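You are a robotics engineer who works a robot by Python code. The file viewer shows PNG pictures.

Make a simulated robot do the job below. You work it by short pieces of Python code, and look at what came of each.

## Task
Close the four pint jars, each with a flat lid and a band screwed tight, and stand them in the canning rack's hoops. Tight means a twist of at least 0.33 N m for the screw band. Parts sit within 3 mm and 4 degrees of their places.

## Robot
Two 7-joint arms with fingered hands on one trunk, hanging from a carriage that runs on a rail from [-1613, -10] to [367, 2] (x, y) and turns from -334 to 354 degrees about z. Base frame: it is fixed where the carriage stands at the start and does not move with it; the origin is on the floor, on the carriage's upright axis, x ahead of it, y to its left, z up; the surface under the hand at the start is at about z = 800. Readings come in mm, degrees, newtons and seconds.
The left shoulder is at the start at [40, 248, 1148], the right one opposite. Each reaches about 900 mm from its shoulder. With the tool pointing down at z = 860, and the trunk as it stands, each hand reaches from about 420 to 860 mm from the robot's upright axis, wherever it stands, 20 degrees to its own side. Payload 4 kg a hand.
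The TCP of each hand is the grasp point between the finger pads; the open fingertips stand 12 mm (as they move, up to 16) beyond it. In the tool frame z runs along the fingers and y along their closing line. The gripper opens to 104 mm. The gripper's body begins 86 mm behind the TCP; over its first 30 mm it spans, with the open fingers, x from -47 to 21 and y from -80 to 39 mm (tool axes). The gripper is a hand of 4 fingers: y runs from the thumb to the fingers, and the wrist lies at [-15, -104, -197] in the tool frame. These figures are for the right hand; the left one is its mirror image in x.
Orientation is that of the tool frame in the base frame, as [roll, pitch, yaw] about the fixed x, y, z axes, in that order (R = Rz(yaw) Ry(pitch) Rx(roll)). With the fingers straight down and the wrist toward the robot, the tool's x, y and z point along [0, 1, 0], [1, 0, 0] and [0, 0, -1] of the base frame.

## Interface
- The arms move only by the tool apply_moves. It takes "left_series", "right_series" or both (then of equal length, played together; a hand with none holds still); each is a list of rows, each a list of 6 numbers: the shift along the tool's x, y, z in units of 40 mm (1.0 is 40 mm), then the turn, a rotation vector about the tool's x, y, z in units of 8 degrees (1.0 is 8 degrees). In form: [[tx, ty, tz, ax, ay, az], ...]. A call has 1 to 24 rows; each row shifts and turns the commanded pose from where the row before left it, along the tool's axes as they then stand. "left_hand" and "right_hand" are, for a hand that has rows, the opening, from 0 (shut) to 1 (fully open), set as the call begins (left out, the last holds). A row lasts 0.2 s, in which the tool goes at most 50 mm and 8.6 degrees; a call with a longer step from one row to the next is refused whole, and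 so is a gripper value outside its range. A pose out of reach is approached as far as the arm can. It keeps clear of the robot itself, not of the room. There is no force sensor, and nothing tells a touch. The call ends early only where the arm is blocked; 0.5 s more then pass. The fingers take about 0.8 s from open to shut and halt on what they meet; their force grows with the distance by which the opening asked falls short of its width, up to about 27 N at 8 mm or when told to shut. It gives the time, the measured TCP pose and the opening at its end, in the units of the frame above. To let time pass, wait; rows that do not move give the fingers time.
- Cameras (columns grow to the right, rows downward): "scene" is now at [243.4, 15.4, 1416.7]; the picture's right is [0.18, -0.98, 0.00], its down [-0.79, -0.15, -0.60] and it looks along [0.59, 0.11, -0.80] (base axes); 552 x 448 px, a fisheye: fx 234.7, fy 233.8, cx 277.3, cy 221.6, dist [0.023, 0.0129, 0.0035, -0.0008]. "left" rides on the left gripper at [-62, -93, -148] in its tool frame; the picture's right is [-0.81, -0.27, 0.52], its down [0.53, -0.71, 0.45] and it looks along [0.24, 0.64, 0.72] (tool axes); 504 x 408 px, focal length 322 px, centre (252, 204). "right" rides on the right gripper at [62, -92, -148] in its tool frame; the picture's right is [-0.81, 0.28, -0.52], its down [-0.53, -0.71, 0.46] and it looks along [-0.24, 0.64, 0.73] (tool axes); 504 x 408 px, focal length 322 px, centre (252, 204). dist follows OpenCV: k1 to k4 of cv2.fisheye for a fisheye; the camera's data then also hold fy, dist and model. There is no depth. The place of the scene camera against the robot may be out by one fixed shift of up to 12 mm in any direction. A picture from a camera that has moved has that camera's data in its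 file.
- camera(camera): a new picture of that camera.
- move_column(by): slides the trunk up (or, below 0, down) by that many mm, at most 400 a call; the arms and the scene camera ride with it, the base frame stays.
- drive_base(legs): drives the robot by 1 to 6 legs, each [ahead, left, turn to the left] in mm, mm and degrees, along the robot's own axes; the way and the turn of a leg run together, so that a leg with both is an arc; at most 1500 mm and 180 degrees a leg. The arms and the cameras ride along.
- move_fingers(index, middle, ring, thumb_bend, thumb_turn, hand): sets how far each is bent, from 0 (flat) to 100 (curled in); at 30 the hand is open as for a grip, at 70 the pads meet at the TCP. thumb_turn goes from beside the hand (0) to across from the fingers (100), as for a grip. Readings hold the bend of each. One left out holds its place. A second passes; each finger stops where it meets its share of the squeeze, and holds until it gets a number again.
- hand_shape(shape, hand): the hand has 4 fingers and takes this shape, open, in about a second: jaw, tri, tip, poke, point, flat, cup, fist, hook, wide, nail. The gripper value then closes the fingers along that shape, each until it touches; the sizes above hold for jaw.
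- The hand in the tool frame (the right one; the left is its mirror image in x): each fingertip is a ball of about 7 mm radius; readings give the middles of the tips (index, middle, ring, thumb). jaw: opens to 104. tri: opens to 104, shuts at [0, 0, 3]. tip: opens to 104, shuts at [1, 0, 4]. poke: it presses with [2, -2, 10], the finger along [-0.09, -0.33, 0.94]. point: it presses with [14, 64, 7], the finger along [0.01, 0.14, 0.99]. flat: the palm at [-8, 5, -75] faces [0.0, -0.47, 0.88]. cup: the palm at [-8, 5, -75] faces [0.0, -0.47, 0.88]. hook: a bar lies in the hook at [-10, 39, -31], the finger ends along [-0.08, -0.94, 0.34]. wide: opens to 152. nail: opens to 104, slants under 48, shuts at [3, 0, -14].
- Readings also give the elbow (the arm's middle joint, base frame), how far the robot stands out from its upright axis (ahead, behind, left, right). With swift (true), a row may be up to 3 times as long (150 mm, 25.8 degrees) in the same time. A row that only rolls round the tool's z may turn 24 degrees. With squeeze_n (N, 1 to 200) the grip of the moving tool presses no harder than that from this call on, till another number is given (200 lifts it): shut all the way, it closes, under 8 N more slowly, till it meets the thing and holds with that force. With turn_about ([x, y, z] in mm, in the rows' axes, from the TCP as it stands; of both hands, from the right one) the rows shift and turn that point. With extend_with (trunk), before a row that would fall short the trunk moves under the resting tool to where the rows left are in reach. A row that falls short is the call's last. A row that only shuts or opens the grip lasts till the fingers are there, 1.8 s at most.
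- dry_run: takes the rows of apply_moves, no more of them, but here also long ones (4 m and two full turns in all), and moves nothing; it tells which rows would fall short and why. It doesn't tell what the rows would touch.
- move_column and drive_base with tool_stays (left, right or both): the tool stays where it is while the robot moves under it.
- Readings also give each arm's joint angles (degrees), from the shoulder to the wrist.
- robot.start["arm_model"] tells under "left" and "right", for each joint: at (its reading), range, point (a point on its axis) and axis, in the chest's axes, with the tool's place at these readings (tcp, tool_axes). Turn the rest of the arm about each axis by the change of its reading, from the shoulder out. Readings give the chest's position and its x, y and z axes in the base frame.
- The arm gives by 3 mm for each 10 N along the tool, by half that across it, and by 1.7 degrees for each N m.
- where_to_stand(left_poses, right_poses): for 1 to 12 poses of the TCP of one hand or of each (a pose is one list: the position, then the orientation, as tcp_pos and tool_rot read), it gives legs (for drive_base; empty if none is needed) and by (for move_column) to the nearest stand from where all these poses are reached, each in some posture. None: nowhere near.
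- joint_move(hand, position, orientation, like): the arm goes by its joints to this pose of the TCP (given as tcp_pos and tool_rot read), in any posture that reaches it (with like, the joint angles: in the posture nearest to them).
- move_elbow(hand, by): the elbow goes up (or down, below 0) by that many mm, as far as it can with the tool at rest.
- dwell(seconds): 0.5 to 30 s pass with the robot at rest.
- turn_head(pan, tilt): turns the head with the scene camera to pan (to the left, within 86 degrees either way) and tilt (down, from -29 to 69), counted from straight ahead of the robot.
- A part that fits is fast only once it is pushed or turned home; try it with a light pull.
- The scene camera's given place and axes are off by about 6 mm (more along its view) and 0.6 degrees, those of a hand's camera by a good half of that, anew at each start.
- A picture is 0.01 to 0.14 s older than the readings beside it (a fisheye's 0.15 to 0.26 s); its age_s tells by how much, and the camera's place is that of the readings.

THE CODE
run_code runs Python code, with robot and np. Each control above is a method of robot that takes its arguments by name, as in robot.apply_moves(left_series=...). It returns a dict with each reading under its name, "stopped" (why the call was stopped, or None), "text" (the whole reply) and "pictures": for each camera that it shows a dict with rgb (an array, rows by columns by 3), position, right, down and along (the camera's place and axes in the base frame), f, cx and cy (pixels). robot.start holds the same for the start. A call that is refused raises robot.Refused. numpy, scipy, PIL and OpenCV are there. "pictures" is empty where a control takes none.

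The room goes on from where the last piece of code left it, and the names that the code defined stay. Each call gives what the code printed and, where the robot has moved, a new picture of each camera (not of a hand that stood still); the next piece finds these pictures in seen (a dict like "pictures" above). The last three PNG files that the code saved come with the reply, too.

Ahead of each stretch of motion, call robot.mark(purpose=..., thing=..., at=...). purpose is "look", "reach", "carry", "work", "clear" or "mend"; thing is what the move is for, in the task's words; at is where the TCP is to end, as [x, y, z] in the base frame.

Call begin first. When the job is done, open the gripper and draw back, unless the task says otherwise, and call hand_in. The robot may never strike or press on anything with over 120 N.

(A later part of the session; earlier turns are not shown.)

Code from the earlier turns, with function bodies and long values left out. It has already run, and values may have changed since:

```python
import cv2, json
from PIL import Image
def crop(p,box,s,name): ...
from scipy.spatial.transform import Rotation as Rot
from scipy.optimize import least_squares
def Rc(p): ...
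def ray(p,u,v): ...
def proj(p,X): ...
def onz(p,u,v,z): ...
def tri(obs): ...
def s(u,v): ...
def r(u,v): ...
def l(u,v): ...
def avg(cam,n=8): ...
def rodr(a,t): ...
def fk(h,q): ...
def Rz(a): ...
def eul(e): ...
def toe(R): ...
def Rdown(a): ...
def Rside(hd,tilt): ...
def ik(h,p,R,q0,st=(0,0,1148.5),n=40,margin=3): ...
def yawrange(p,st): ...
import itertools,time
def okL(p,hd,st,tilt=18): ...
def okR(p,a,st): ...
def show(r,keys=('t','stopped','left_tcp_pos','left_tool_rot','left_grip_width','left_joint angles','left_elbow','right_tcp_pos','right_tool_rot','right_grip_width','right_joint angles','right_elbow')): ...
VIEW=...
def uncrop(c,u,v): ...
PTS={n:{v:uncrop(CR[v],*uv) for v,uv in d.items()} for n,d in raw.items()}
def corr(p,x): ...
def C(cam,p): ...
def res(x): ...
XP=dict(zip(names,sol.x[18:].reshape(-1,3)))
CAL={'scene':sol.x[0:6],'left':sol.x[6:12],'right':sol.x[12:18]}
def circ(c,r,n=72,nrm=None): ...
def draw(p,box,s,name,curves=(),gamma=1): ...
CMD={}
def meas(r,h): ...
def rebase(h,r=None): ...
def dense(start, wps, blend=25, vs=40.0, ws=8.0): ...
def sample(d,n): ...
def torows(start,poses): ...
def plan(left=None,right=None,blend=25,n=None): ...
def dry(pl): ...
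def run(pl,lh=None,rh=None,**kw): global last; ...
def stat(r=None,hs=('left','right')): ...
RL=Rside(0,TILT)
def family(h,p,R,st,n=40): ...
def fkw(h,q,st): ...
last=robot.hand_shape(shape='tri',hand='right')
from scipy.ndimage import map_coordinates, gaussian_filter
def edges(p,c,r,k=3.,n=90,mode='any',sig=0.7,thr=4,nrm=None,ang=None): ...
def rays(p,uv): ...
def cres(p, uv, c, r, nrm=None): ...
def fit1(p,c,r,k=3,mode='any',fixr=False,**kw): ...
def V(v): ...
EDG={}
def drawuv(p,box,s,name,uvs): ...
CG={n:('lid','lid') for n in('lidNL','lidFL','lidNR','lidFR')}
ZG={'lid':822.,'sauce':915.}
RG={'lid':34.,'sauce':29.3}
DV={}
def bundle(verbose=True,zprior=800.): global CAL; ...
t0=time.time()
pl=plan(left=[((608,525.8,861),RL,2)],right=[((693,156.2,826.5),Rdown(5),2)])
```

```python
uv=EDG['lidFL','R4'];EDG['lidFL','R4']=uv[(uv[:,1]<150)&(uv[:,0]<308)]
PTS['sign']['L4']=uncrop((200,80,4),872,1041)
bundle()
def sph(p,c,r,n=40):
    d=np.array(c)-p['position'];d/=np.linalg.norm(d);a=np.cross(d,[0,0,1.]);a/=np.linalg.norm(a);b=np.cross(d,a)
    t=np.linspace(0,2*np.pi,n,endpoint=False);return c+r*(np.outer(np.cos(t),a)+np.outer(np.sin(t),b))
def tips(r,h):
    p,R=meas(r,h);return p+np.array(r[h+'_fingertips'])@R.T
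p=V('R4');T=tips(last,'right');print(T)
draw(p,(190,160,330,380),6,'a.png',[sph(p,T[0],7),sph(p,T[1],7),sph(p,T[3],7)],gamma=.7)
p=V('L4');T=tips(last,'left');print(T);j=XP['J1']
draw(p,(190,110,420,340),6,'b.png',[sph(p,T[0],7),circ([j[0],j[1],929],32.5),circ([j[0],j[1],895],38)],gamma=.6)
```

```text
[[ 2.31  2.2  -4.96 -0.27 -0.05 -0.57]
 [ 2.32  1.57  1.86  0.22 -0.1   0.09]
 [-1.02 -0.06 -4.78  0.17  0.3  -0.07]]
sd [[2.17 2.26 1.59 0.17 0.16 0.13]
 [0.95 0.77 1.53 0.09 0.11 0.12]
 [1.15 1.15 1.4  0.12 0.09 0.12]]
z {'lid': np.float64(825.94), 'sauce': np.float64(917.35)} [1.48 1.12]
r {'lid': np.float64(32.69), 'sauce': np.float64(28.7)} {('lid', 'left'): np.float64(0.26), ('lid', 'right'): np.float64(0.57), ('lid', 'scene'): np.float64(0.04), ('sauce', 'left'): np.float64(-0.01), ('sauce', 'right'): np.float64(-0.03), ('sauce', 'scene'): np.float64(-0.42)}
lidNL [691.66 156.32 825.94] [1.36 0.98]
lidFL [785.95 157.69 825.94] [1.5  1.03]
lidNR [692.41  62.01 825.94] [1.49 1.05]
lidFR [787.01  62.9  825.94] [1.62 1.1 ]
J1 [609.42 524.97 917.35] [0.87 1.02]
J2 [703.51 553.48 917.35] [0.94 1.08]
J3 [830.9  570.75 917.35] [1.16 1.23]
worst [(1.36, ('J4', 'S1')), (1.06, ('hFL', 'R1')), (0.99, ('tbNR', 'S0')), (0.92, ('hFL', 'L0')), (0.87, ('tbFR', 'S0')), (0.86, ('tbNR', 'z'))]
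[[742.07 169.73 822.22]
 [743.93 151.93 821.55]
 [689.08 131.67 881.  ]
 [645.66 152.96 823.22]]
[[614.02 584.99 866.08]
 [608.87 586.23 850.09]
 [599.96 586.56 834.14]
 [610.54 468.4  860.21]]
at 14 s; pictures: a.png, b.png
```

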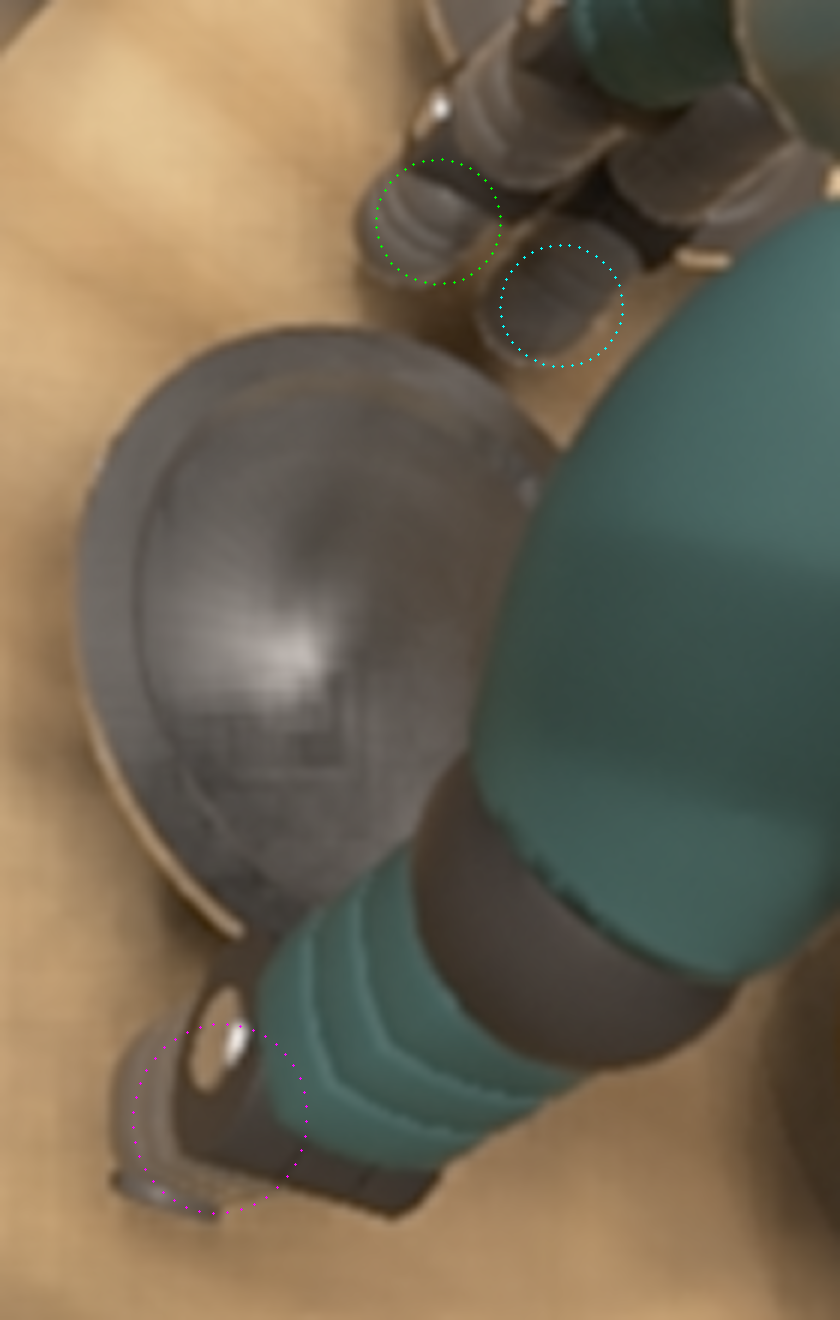

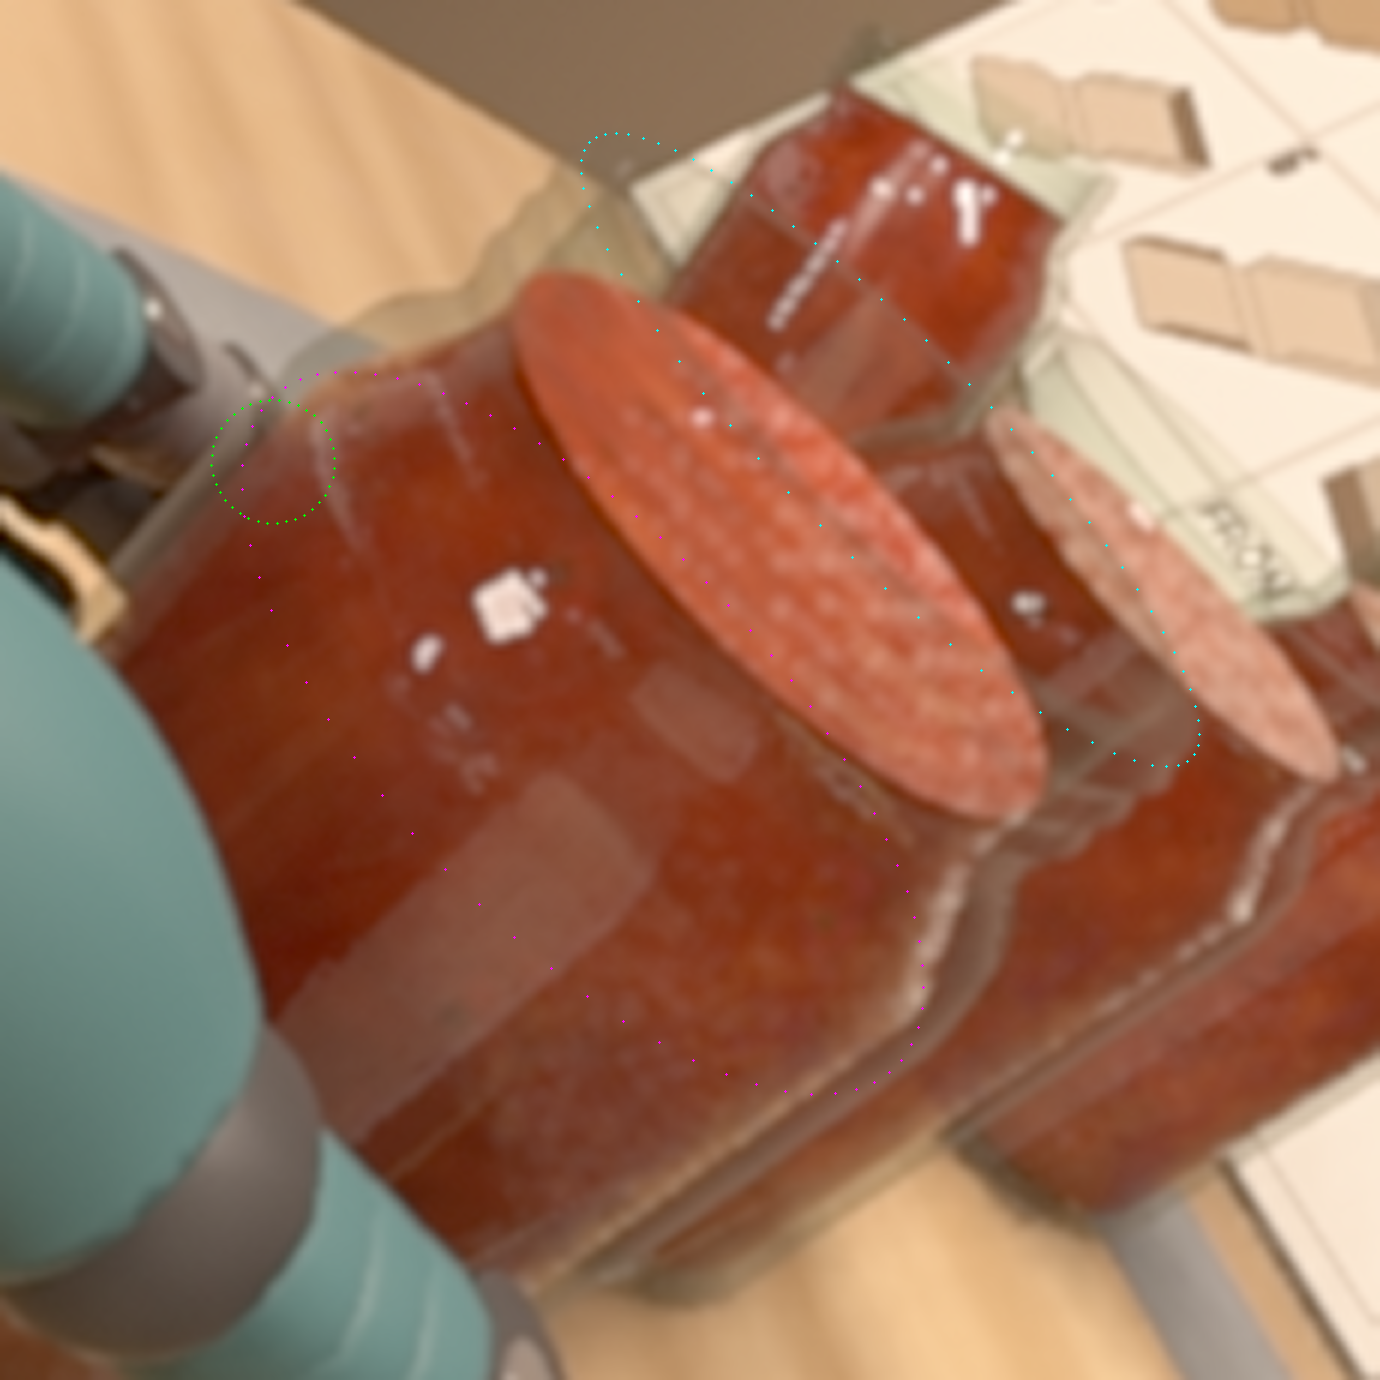

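```python
import inspect
TIP=[('R4',tips(last,'right')[0],(259.6,197.1)),('R4',tips(last,'right')[1],(279.6,210.4))]
pL=V('L4');T=tips(last,'left')
READ={'R4':last,'L4':last}
# left index tip seen in L3 (same finger pose, same place in the picture)
draw(dict(pL,rgb=VIEW['L3'][1]['rgb']),(190,150,270,230),12,'a.png',[sph(pL,T[0],7),sph(pL,T[1],7)],gamma=.6)
draw(dict(pL,rgb=VIEW['L3'][1]['rgb']),(240,320,320,400),12,'b.png',[sph(pL,T[3],7)],gamma=.6)
print(proj(pL,T))
```

```text
[[235.09 186.49]
 [215.37 198.33]
 [192.21 209.19]
 [283.88 368.39]]
at 14 s; pictures: a.png, b.png
```

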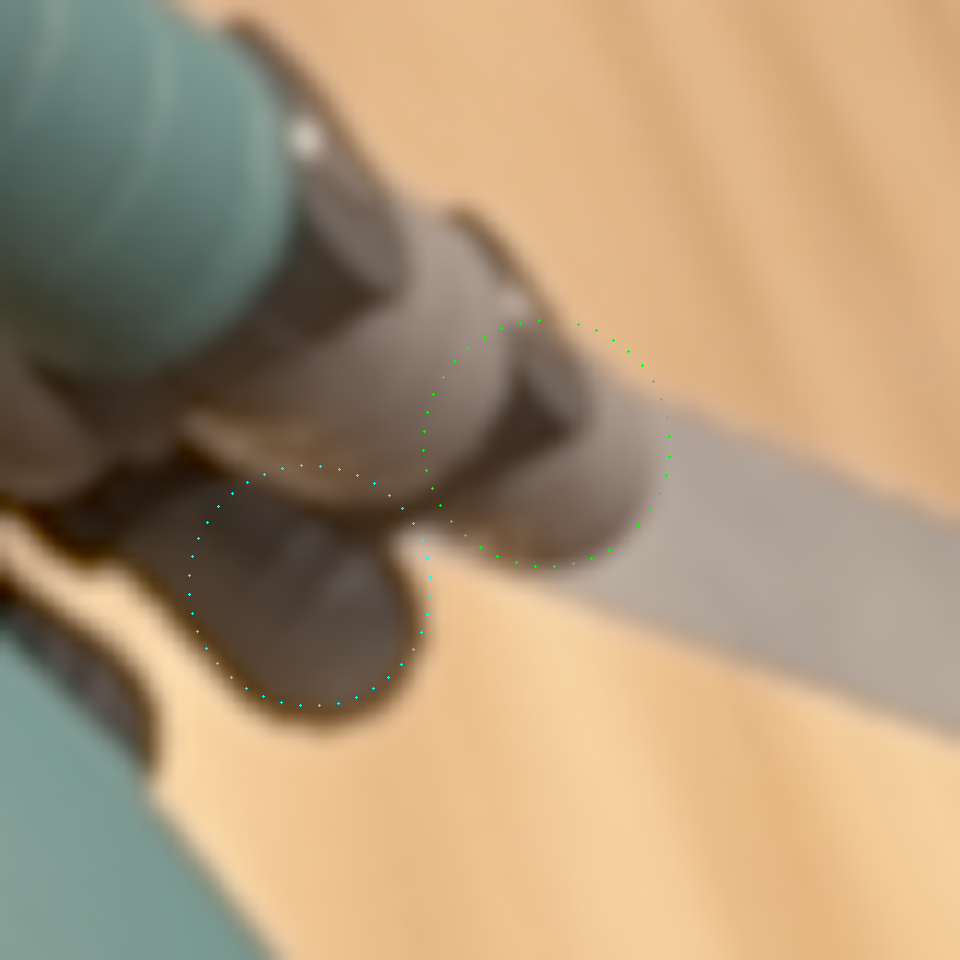

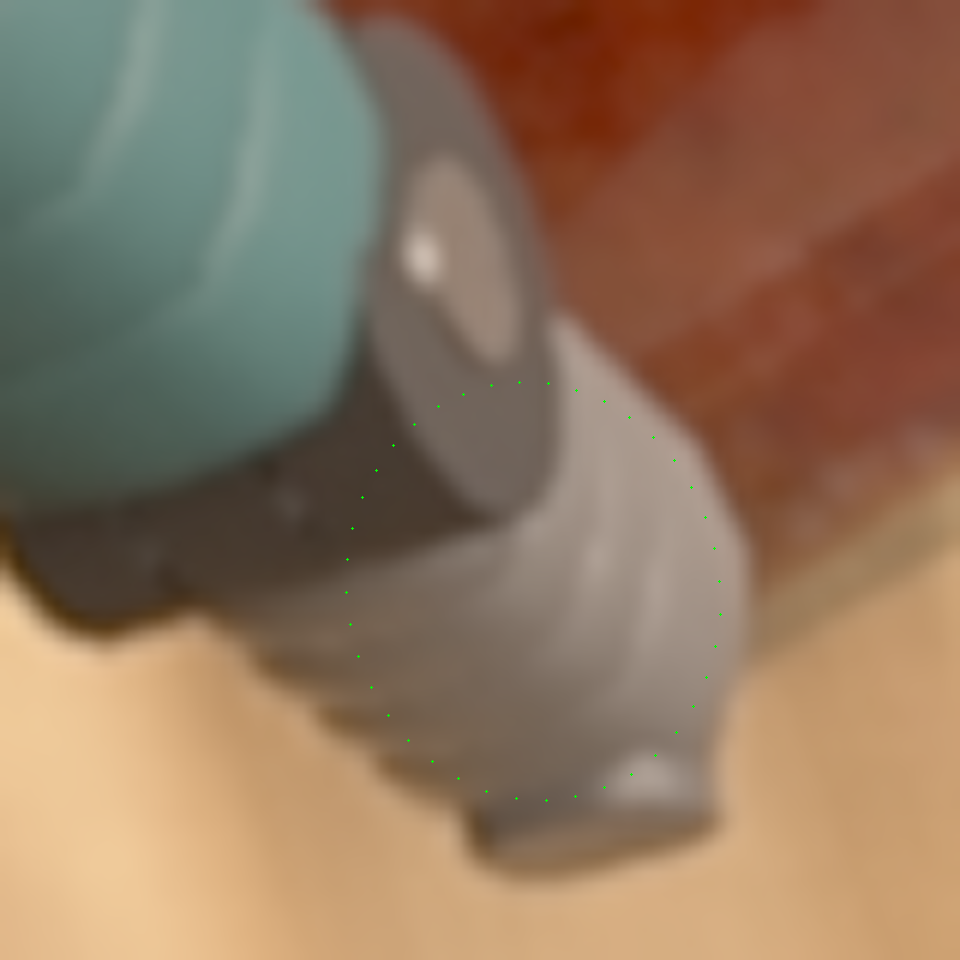

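```python
TIP+=[('L4',T[0],(234.6,186.9)),('L4',T[1],(215.3,199.6))]
def bundle(verbose=True,zprior=800.):
    global CAL
    pn=[n for n in PTS if n not in CG];cn=[n for n in CG if any(k[0]==n for k in EDG)]
    vn=[v for v in VIEW if any(k[1]==v for k in EDG) or any(v in PTS[n] for n in pn)]
    zn=list(ZG);rn=list(RG);cams=['scene','left','right']
    bn=sorted({(CG[n][1],VIEW[v][0]) for n,v in EDG})
    parts=[np.concatenate([CAL[c] for c in cams]),np.concatenate([DV.get(v,np.zeros(6)) for v in vn]),np.concatenate([XP[n] for n in pn]),np.concatenate([XP[n][:2] for n in cn]),np.array([ZG[k] for k in zn]),np.array([RG[k] for k in rn]),np.zeros(len(bn))]
    ix=np.cumsum([0]+[len(p) for p in parts]);x0=np.concatenate(parts)
    E={k:uv[::max(1,len(uv)//24)] for k,uv in EDG.items()}
    def blocks(x):
        cal,dv,X,cxy,z,rr,b=[x[ix[i]:ix[i+1]] for i in range(7)]
        cal=cal.reshape(3,6);dv=dv.reshape(-1,6);X=X.reshape(-1,3);cxy=cxy.reshape(-1,2)
        Vw={v:corr(VIEW[v][1],cal[cams.index(VIEW[v][0])]+dv[i]) for i,v in enumerate(vn)};o=[]
        for j,(n,P) in enumerate(zip(pn,X)):
            for v,uv in PTS[n].items():
                ci=cams.index(VIEW[v][0]);vi=vn.index(v)
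                o.append(((proj(Vw[v],P)[0]-uv)/0.6,[*range(ci*6,ci*6+6),*range(ix[1]+vi*6,ix[1]+vi*6+6),*range(ix[2]+3*j,ix[2]+3*j+3)],(n,v)))
            if n[0]=='t': o.append((np.array([(P[2]-zprior)/3]),[ix[2]+3*j+2],(n,'z')))
        for (n,v),uv in E.items():
            j=cn.index(n);zi=zn.index(CG[n][0]);ri=rn.index(CG[n][1]);bi=bn.index((CG[n][1],VIEW[v][0]));ci=cams.index(VIEW[v][0]);vi=vn.index(v)
            o.append(((cres(Vw[v],uv,[*cxy[j],z[zi]],rr[ri])+b[bi])/0.7,[*range(ci*6,ci*6+6),*range(ix[1]+vi*6,ix[1]+vi*6+6),ix[3]+2*j,ix[3]+2*j+1,ix[4]+zi,ix[5]+ri,ix[6]+bi],(n,v)))
        for v,P,uv in TIP:
            ci=cams.index(VIEW[v][0]);o.append(((proj(corr(VIEW[v][1],cal[ci]),P)[0]-uv)/1.0,list(range(ci*6,ci*6+6)),('tip',v)))
        sg=np.r_[[8]*3,[.5]*3,[2.5]*3,[.3]*3,[2.5]*3,[.3]*3]
        o.append((cal.ravel()/sg,list(range(18)),'cal'))
        for i in range(len(vn)): o.append((dv[i]/np.r_[[.35]*3,[.08]*3],list(range(ix[1]+i*6,ix[1]+i*6+6)),vn[i]))
        o.append((b/.4,list(range(ix[6],ix[7])),'b'))
        o.append(((z-parts[4])/30,list(range(ix[4],ix[5])),'z'));o.append(((rr-parts[5])/10,list(range(ix[5],ix[6])),'r'))
        return o
    B=blocks(x0);from scipy.sparse import lil_matrix
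    sp=lil_matrix((sum(len(b[0]) for b in B),len(x0)),dtype=int);k=0
    for b in B: sp[k:k+len(b[0]),b[1]]=1;k+=len(b[0])
    from scipy.optimize._numdiff import approx_derivative,group_columns
    f=lambda x:np.concatenate([b[0] for b in blocks(x)]);g=group_columns(sp);x=x0.copy()
    for it in range(5):
        r_=f(x);Jm=approx_derivative(f,x,method='2-point',abs_step=1e-3,sparsity=(sp,g),f0=r_).toarray()
        w=1/np.sqrt(1+(r_/2)**2);Hh=Jm.T@(Jm*w[:,None]);dx=-np.linalg.solve(Hh,Jm.T@(r_*w));x+=dx
        if np.abs(dx).max()<.02:break
    sd=np.sqrt(np.diag(np.linalg.inv(Hh)))
    cal,dv,X,cxy,z,rr,b=[x[ix[i]:ix[i+1]] for i in range(7)]
    CAL={c:cal[i*6:i*6+6].copy() for i,c in enumerate(cams)}
    for i,v in enumerate(vn):DV[v]=dv[i*6:i*6+6].copy()
    for n,P in zip(pn,X.reshape(-1,3)):XP[n]=P.copy()
    ZG.update(zip(zn,z));RG.update(zip(rn,rr))
    for n,P in zip(cn,cxy.reshape(-1,2)):XP[n]=np.r_[P,ZG[CG[n][0]]]
    if verbose:
        fl=lambda a:[round(float(t),2) for t in a]
        print(cal.reshape(3,6));print('sd',sd[:18].reshape(3,6));print('z',dict(zip(zn,fl(z))),sd[ix[4]:ix[5]]);print('r',dict(zip(rn,fl(rr))),dict(zip(bn,fl(b))))
        for j,n in enumerate(cn):print(n,XP[n],sd[ix[3]+2*j:ix[3]+2*j+2])
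        print('worst',sorted([(round(float(np.sqrt(np.mean(b_[0]**2))),2),b_[2]) for b_ in blocks(x)],key=lambda a:-a[0])[:6])
bundle()
```

```text
[[ 2.48  2.24 -6.83 -0.3  -0.11 -0.53]
 [ 2.93  1.32  0.25  0.18 -0.04  0.11]
 [ 0.79 -0.13 -6.25  0.16  0.31 -0.05]]
sd [[2.14 2.11 1.14 0.17 0.15 0.1 ]
 [0.6  0.53 1.16 0.08 0.09 0.09]
 [0.58 0.61 1.14 0.12 0.09 0.1 ]]
z {'lid': 827.82, 'sauce': 918.36} [1.17 0.79]
r {'lid': 32.69, 'sauce': 28.79} {('lid', 'left'): 0.26, ('lid', 'right'): 0.58, ('lid', 'scene'): 0.04, ('sauce', 'left'): -0.04, ('sauce', 'right'): -0.05, ('sauce', 'scene'): -0.44}
lidNL [691.37 155.29 827.82] [0.95 0.53]
lidFL [785.7  156.69 827.82] [1.13 0.53]
lidNR [692.15  60.95 827.82] [1.04 0.65]
lidFR [786.79  61.89 827.82] [1.18 0.65]
J1 [609.24 524.36 918.36] [0.69 0.72]
J2 [703.45 552.98 918.36] [0.8  0.74]
J3 [831.01 570.36 918.36] [1.   0.82]
worst [(1.38, ('J4', 'S1')), (1.16, ('tbNR', 'S0')), (1.07, ('hFL', 'R1')), (0.99, ('tbNR', 'z')), (0.98, ('hFL', 'L0')), (0.97, ('tbFR', 'S0'))]
at 14 s; pictures: none, as the robot has not moved
```

```python
robot.mark(purpose='reach',thing='flat lid',at=[691,155,828.5])
run(plan(right=[((690.6,154.9,829),Rdown(5))],n=1),rh=0.74,squeeze_n=6)
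run(plan(right=[CMD['right']],n=1),rh=0,squeeze_n=6)
robot.mark(purpose='reach',thing='pint jar',at=[608,524,861])
run(plan(left=[((608,523.3,861),RL)],n=1),lh=0.85)
run(plan(left=[CMD['left']],n=1),lh=0,squeeze_n=200)
stat()
VIEW['L5']=('left',avg('left'));VIEW['R5']=('right',avg('right'));READ['5']=last
for n,v,m in [('lidNL','R5','any'),('J1','L5','red')]:
    c,r_,uv,e=fit1(V(v),XP[n],RG[CG[n][1]],5,mode=m);print(n,v,c,round(r_,2),len(uv),round(e,2))
p=V('R5');T=tips(last,'right');print(T)
draw(p,(180,160,330,380),6,'a.png',[sph(p,T[0],7),sph(p,T[1],7),sph(p,T[3],7),circ(XP['lidNL'],32.8)],gamma=.7)
print(tips(last,'left'))
```

```text
t 18.6 stopped None chest [225.0, 1.4, 1225.8]
left pos [609.2 524.6 862.8] rot [178.7, 72.4, 178.8] err [1.2 1.3 1.8] [ 0.39 -0.4   0.04] w 77.8
   q [-10.0, 22.1, -9.6, 106.5, -38.5, -30.6, 139.7] elbow [75.8, 335.6, 923.4]
   tips [[-6.1, 41.4, 3.9], [11.1, 43.1, 3.6], [27.7, 41.9, -0.7], [0.0, -43.9, 4.0]] bend [44.0, 43.0, 44.0, 38.0, 99.0]
right pos [695.1 154.7 829.6] rot [179.7, -0.2, 94.9] err [ 4.5 -0.2  0.6] [ 0.23 -0.28 -0.1 ] w 28.6
   q [67.6, 30.3, -98.2, 108.6, -151.0, 89.2, -71.6] elbow [673.6, -197.3, 1110.6]
   tips [[8.2, 22.3, 3.1], [-9.3, 15.1, 5.7], [-25.3, -3.5, -65.3], [0.3, -24.0, 3.5]] bend [59.0, 63.0, 100.0, 56.0, 100.0]
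lidNL R5 [691.49 156.24 827.82] 32.72 9 0.32
J1 L5 [609.41 523.72 918.36] 28.75 79 0.31
[[716.63 164.79 826.65]
 [710.97 146.75 823.95]
 [693.45 128.94 894.79]
 [671.18 152.96 825.98]]
[[614.73 565.97 867.72]
 [609.25 567.78 851.43]
 [600.13 566.67 836.9 ]
 [613.04 480.71 861.29]]
at 19 s; pictures: scene, right, left, a.png
```

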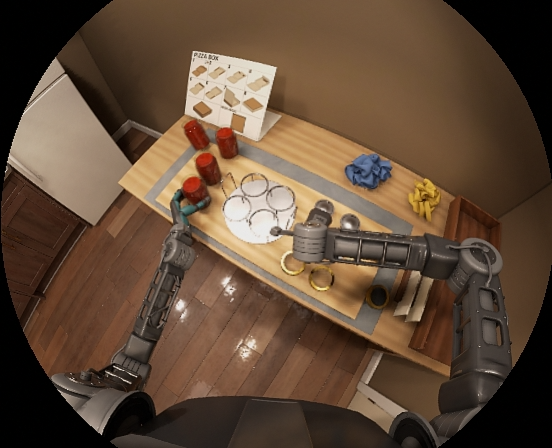

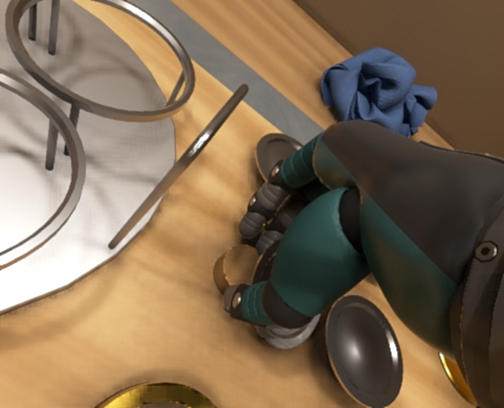

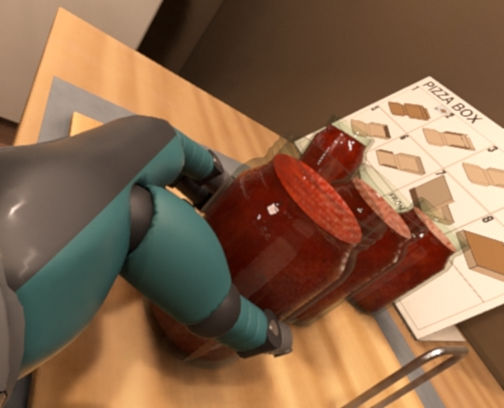

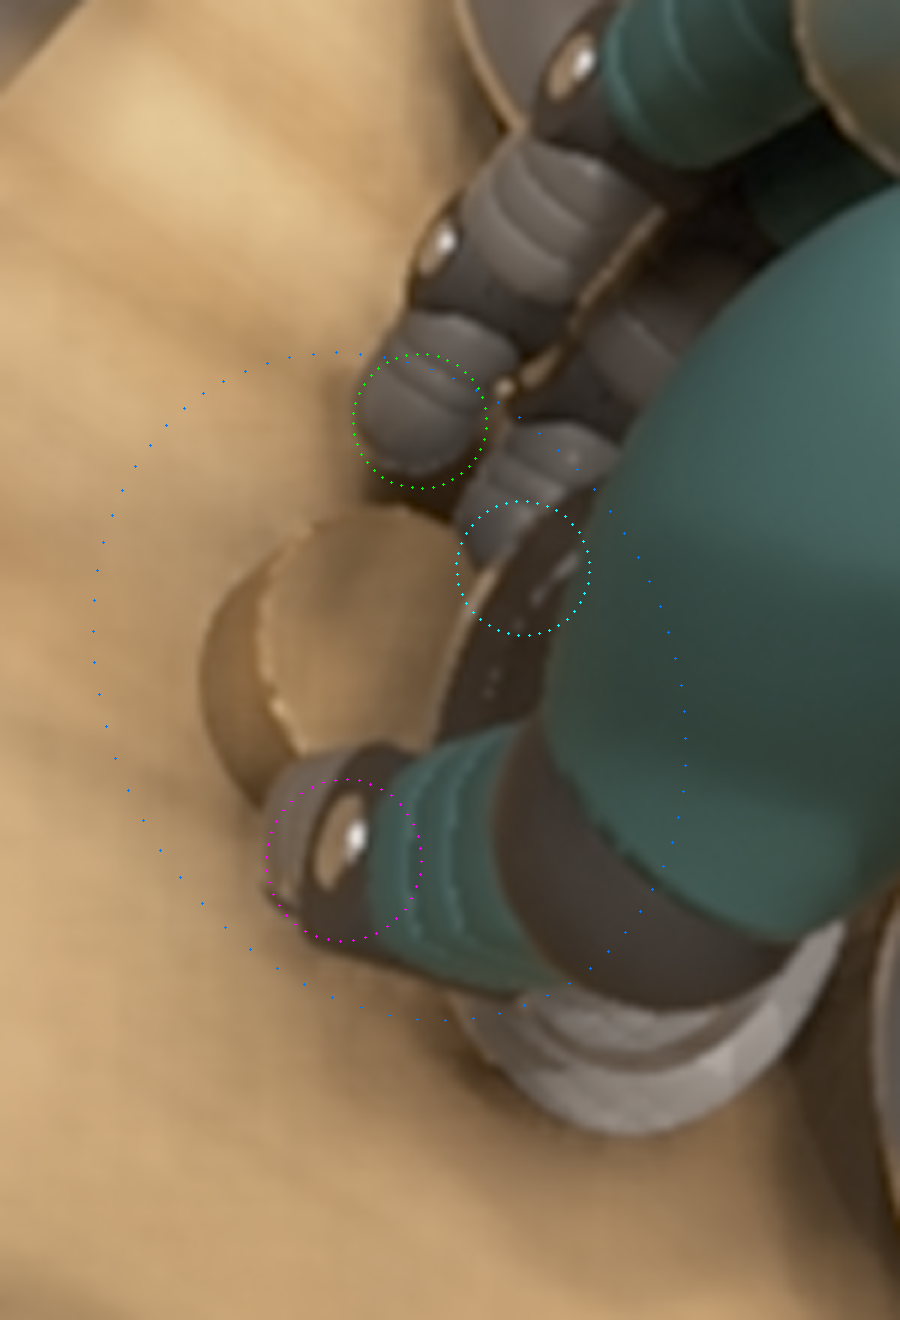

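```python
print(last['text'])
cr=(180,160,6)
pts=np.array([uncrop(cr,*q) for q in [(592,488),(545,515),(500,563),(470,615),(450,670),(442,720),(452,1000),(490,1060),(550,1112),(630,1135),(710,1118),(780,1065),(825,1000),(845,935)]])
p=V('R5')
def nrmR(a,b): return Rot.from_rotvec(np.radians([a,b,0])).as_matrix()
for a0,b0 in [(0,0),(30,0),(-30,0),(0,30),(0,-30),(30,30),(30,-30),(60,0)]:
    s_=least_squares(lambda x:cres(p,pts,x[:3],33.2,nrmR(*x[3:5])),[690,130,825,a0,b0]);print(s_.x,np.sqrt(np.mean(s_.fun**2)))
st=np.array([uncrop(cr,*q) for q in [(450,520),(390,503),(330,515),(285,555),(262,620),(270,690),(295,745)]])
for z in (822,826):
    s_=least_squares(lambda x:cres(p,st,[x[0],x[1],z],x[2]),[690,155,15]);print('stand',z,s_.x)
VIEW['S5']=('scene',avg('scene'))
crop(VIEW['S5'][1],(260,180,380,300),8,'a.png')
draw(p,(200,200,340,370),8,'b.png',[],gamma=.55)
```

```text
t: 18.6
left_tcp_pos: [609.2, 524.6, 862.8]
left_tool_rot: [178.7, 72.4, 178.8]
left_grip_width: 77.8
left_shape: jaw
left_bend: [44.0, 43.0, 44.0, 38.0, 99.0]
left_fingertips: [[-6.1, 41.4, 3.9], [11.1, 43.1, 3.6], [27.7, 41.9, -0.7], [0.0, -43.9, 4.0]]
left_joint angles: [-10.0, 22.1, -9.6, 106.5, -38.5, -30.6, 139.7]
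left_elbow: [75.8, 335.6, 923.4]
right_tcp_pos: [695.1, 154.7, 829.6]
right_tool_rot: [179.7, -0.2, 94.9]
right_grip_width: 28.6
right_shape: tri
right_bend: [59.0, 63.0, 100.0, 56.0, 100.0]
right_fingertips: [[8.2, 22.3, 3.1], [-9.3, 15.1, 5.7], [-25.3, -3.5, -65.3], [0.3, -24.0, 3.5]]
right_joint angles: [67.6, 30.3, -98.2, 108.6, -151.0, 89.2, -71.6]
right_elbow: [673.6, -197.3, 1110.6]
left joints allow a turn about the tool's z of: [20.0, -160.0]
trunk travel left (down, up): [-428.0, 335.0]
robot x, y, heading: [225.4, 4.2, 26.8]
stands out: [616.0, 94.0, 436.0, 451.0]
chest position: [225.0, 1.4, 1225.8]
chest axes: [[0.8916, 0.4529, 0.0006], [-0.4529, 0.8916, -0.0001], [-0.0006, -0.0002, 1.0]]
head pan, tilt: [5.0, 66.0]
[697.77 122.66 825.46  18.15 -13.18] 0.5266061740265747
[697.77 122.66 825.46  18.15 -13.18] 0.5266061740263014
[696.88 127.01 822.52 -73.12 -38.89] 0.5266061704259555
[697.77 122.66 825.46  18.15 -13.18] 0.5266061740259953
[697.77 122.66 825.46  18.15 -13.18] 0.526606174026095
[697.77 122.66 825.46  18.15 -13.18] 0.5266061740260154
[697.77 122.66 825.46  18.15 -13.18] 0.5266061740260242
[696.88 127.01 822.52  85.8   45.63] 0.5266061701764145
stand 822 [695.15 153.01  16.92]
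stand 826 [692.6  154.44  16.5 ]
at 19 s; pictures: a.png, b.png
```

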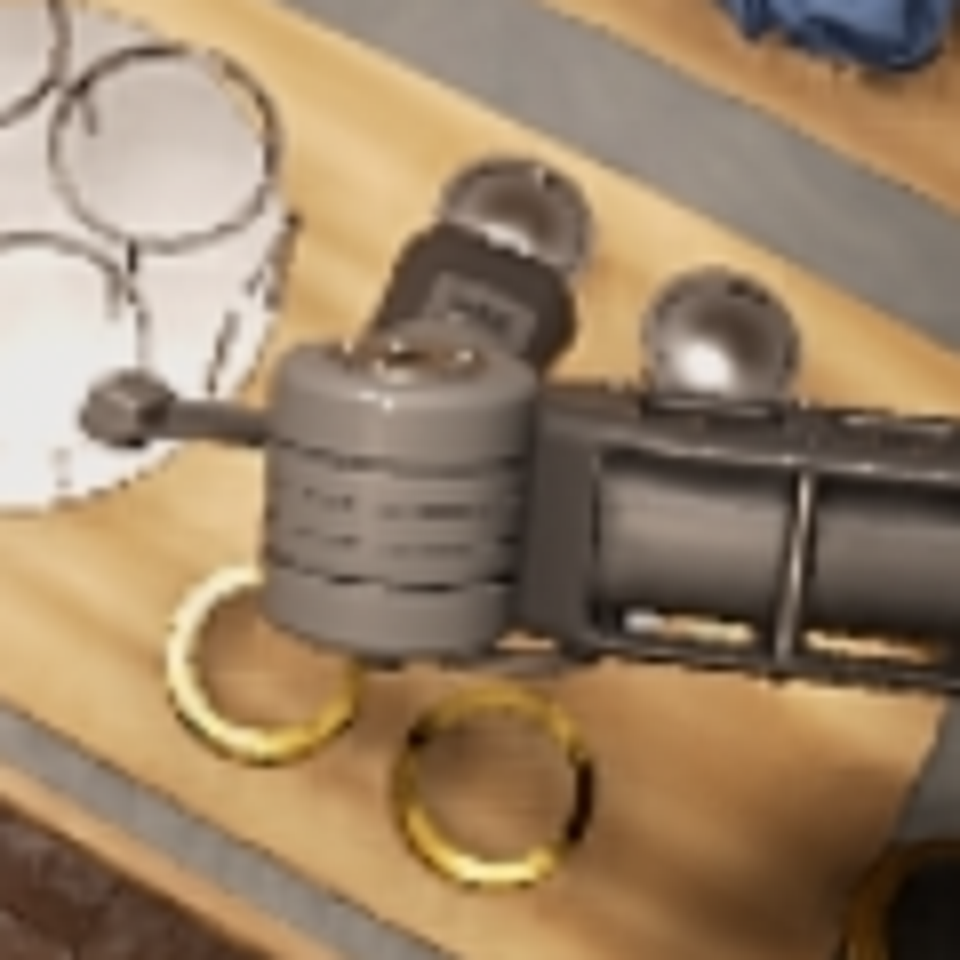

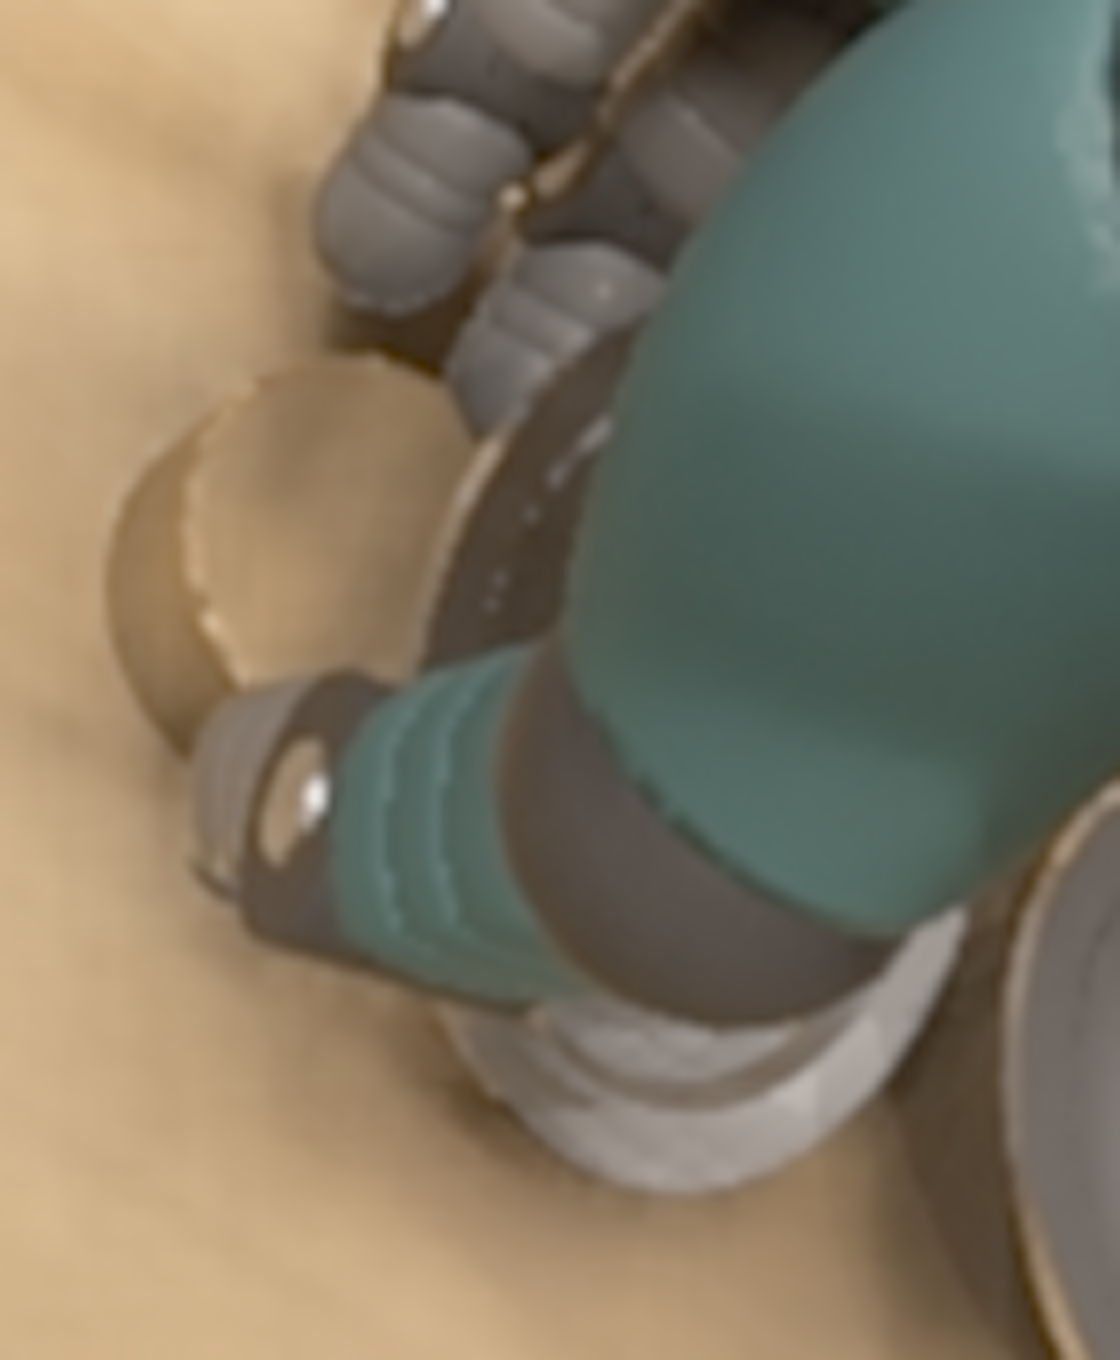

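```python
robot.mark(purpose='mend',thing='flat lid',at=[691,155,829])
run(plan(right=[CMD['right']],n=1),rh=0.82);stat(hs=('right',))
VIEW['R6']=('right',avg('right'));READ['6']=last
p=V('R6');draw(p,(190,160,370,400),6,'b.png',[],gamma=.6)
def intool(p,r,h,uv,x):
    P,R=meas(r,h);o,d=ray(p,*uv);o=R.T@(o-P);d=R.T@d;return o+d*(x-o[0])/d[0]
for nm,v,rd,uvs,x in [('idx38','R4',READ['R4'],[uncrop((190,160,6),438,105),uncrop((130,100,4),612,235)],16),('idx59','R5',READ['5'],[uncrop((180,160,6),440,247),uncrop((180,160,6),575,65)],16),('th38','R4',READ['R4'],[uncrop((190,160,6),218,1040)],8),('th56','R5',READ['5'],[uncrop((180,160,6),342,843)],8)]:
    print(nm,[intool(V(v),rd,'right',uv,x) for uv in uvs])
```

```text
t 20.2 stopped None chest [224.6, 1.5, 1225.8]
right pos [691.6 156.1 828.9] rot [179.9, -0.2, 95.0] err [ 1.   1.2 -0.1] [ 0.21 -0.08 -0.  ] w 84.1
   q [67.5, 30.2, -98.3, 108.7, -151.0, 89.2, -71.4] elbow [673.6, -197.3, 1110.6]
   tips [[8.1, 49.0, 4.2], [-9.4, 49.5, 4.1], [-25.3, -6.8, -55.1], [-0.9, -51.0, 2.9]] bend [38.0, 37.0, 95.0, 38.0, 98.0]
idx38 [array([16.  , 53.25, -8.51]), array([ 16.  ,  52.66, -31.24])]
idx59 [array([16.  , 36.29, -5.83]), array([ 16.  ,  49.88, -25.32])]
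th38 [array([  8.  , -49.21, -15.18])]
th56 [array([  8.  , -30.84, -13.84])]
at 20 s; pictures: scene, right, b.png
```

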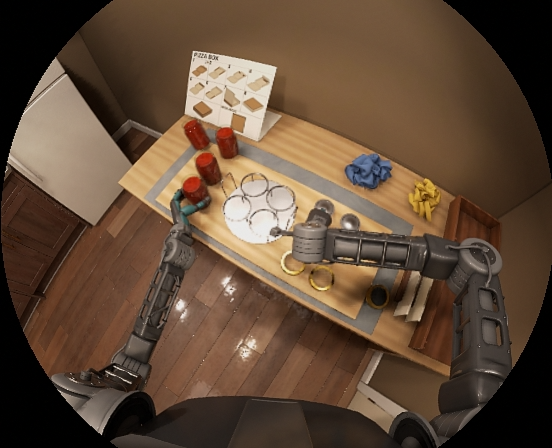

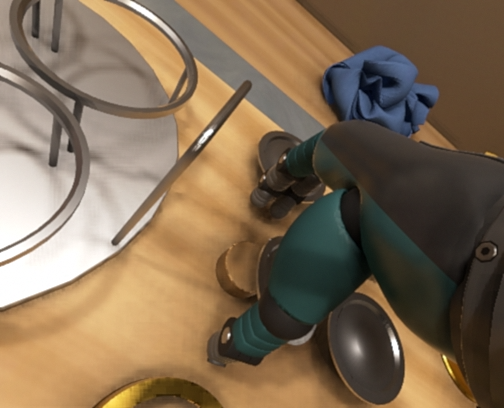

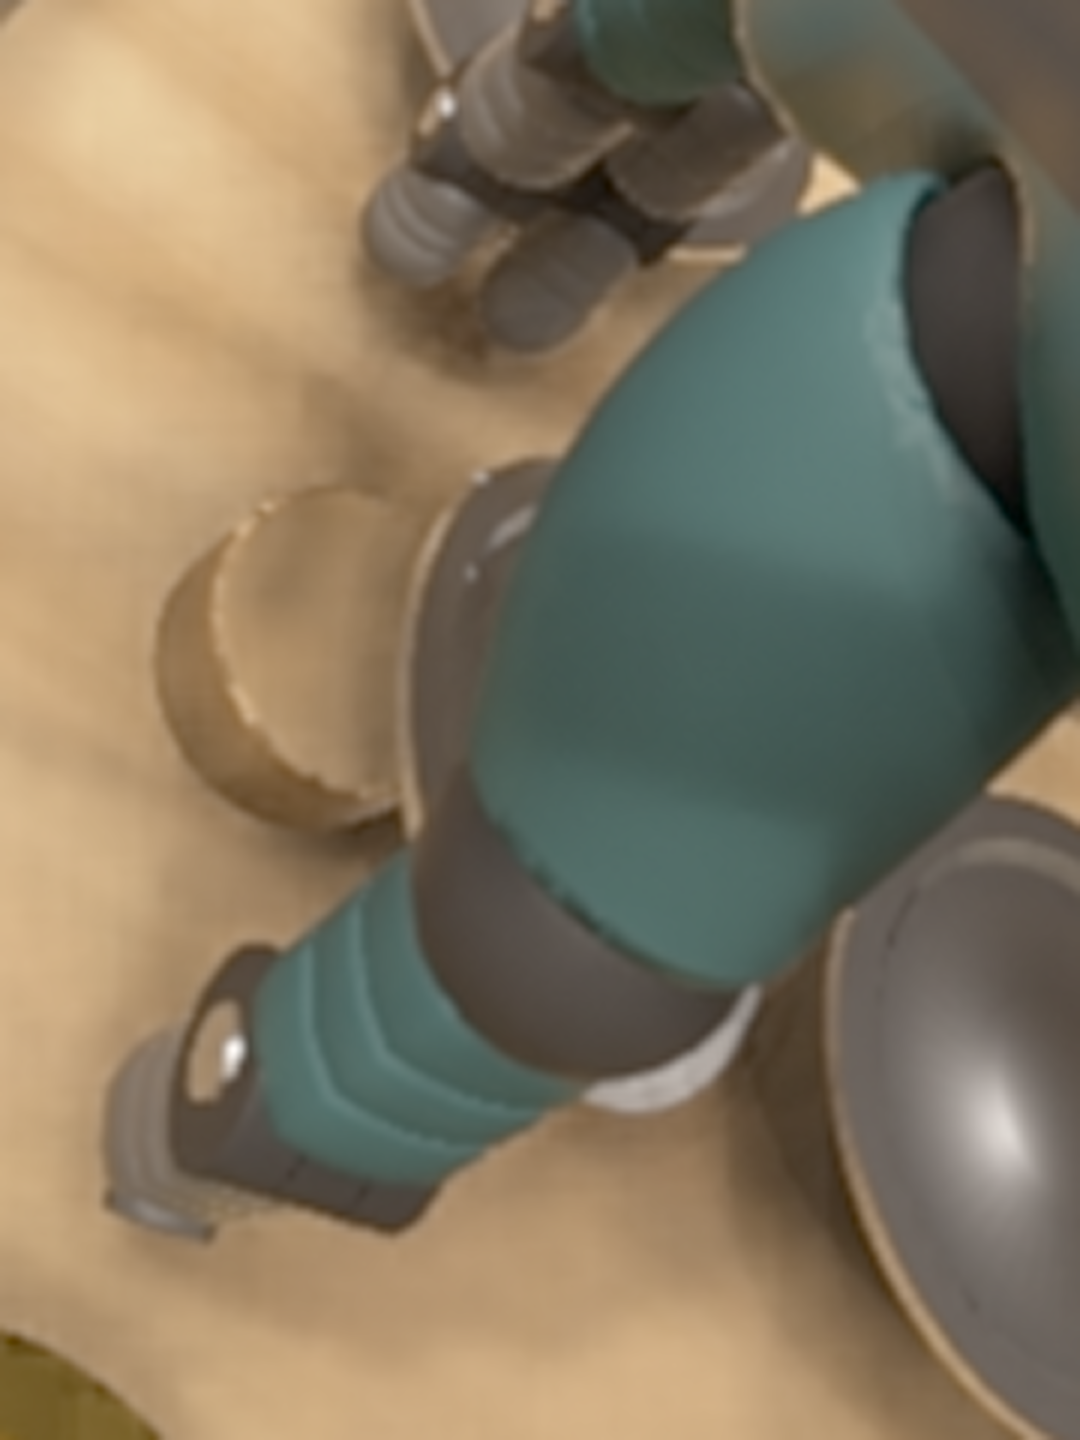

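```python
cr=(190,160,6)
pts=np.array([uncrop(cr,*q) for q in [(550,459),(515,463),(480,478),(452,512),(430,570),(416,640),(412,720),(420,815),(600,1105),(640,1115),(690,1098),(730,1058),(756,1000)]])
p=V('R6')
s_=least_squares(lambda x:cres(p,pts,x[:3],33,nrmR(*x[3:5])),[690,125,820,25,0]);print(s_.x,np.sqrt(np.mean(s_.fun**2)),s_.fun)
LT=s_.x.copy();N=nrmR(*LT[3:5]);P=circ(LT[:3],33,72,N);print('low',P[P[:,2].argmin()],'high',P[P[:,2].argmax()],N[:,2])
top=np.array([uncrop(cr,*q) for q in [(400,497),(335,485),(270,507),(228,555),(216,620),(230,690),(265,745),(318,782),(380,798)]])
bot=np.array([uncrop(cr,*q) for q in [(190,570),(160,630),(160,700),(190,765),(250,815),(320,835)]])
for zt in (822,826):
    s_=least_squares(lambda x:np.r_[cres(p,top,[x[0],x[1],zt],x[2]),cres(p,bot,[x[0],x[1],x[3]],x[2])],[690,155,16,803]);print(zt,s_.x,np.sqrt(np.mean(s_.fun**2)))
draw(p,(190,160,370,400),6,'b.png',[P,circ([*s_.x[:2],826],s_.x[2]),circ([*s_.x[:2],s_.x[3]],s_.x[2])],gamma=.6)
```

```text
[696.97 122.54 823.29  18.95   5.52] 0.2708733374229768 [ 0.15  0.2  -0.47 -0.29  0.36  0.39  0.14 -0.45  0.07 -0.14  0.22 -0.06 -0.12]
low [704.96  92.53 812.15] high [688.97 152.56 834.43] [ 0.09 -0.32  0.94]
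822 [693.52 152.71  16.36 808.51] 0.4177039404817386
826 [690.93 154.14  15.95 812.85] 0.41770394048169823
at 20 s; pictures: b.png
```

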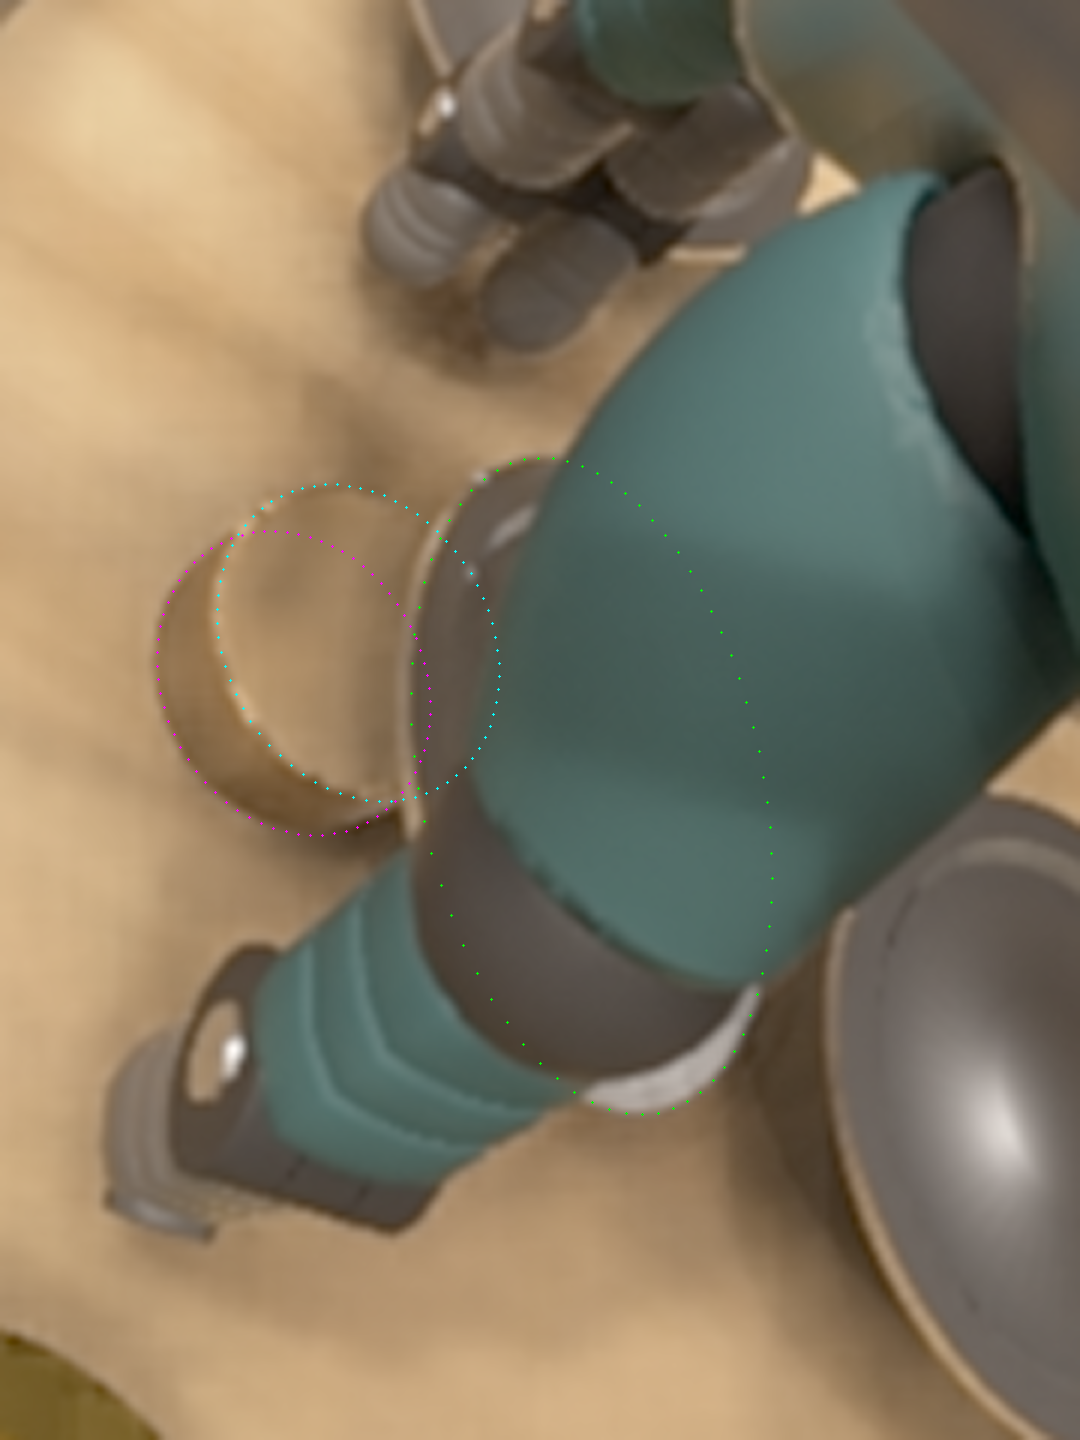

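```python
for zp in (800,806,812):
    bundle(False,zp);print(zp,{k:round(float(XP[k][2]),1) for k in ('tbFR','tbNR','tmFR','tbNL','sign','signL','hFL','b1','b2','b3','b4','lidNL','J1')},RG,CAL['right'],CAL['left'])
draw(V('L4'),(0,0,260,408),3,'a.png',[],gamma=.8)
draw(V('L2'),(90,130,380,408),4,'b.png',[],gamma=.8)
draw(V('R3'),(330,300,460,408),8,'c.png',[],gamma=.8)
```

```text
800 {'tbFR': 800.9, 'tbNR': 803.0, 'tmFR': 799.5, 'tbNL': 799.7, 'sign': 802.8, 'signL': 804.0, 'hFL': 860.5, 'b1': 821.5, 'b2': 828.1, 'b3': 826.7, 'b4': 821.6, 'lidNL': 827.8, 'J1': 918.4} {'lid': np.float64(32.69059611444339), 'sauce': np.float64(28.792080754746955)} [ 0.79 -0.13 -6.25  0.16  0.31 -0.05] [ 2.93  1.32  0.25  0.18 -0.04  0.11]
806 {'tbFR': 806.6, 'tbNR': 807.8, 'tmFR': 805.1, 'tbNL': 803.6, 'sign': 803.1, 'signL': 804.4, 'hFL': 860.8, 'b1': 822.0, 'b2': 828.9, 'b3': 827.4, 'b4': 822.5, 'lidNL': 828.3, 'J1': 918.6} {'lid': np.float64(32.673490898831425), 'sauce': np.float64(28.781666199847)} [ 0.79 -0.17 -6.71  0.18  0.3  -0.06] [ 2.98  1.25  0.03  0.18 -0.04  0.11]
812 {'tbFR': 812.1, 'tbNR': 812.4, 'tmFR': 810.7, 'tbNL': 807.2, 'sign': 803.4, 'signL': 804.6, 'hFL': 861.2, 'b1': 822.6, 'b2': 829.7, 'b3': 828.3, 'b4': 823.6, 'lidNL': 828.8, 'J1': 918.8} {'lid': np.float64(32.65351419522628), 'sauce': np.float64(28.772284205767672)} [ 0.8  -0.23 -7.21  0.19  0.3  -0.07] [ 3.03  1.18 -0.17  0.19 -0.04  0.11]
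at 20 s; pictures: a.png, b.png, c.png
```

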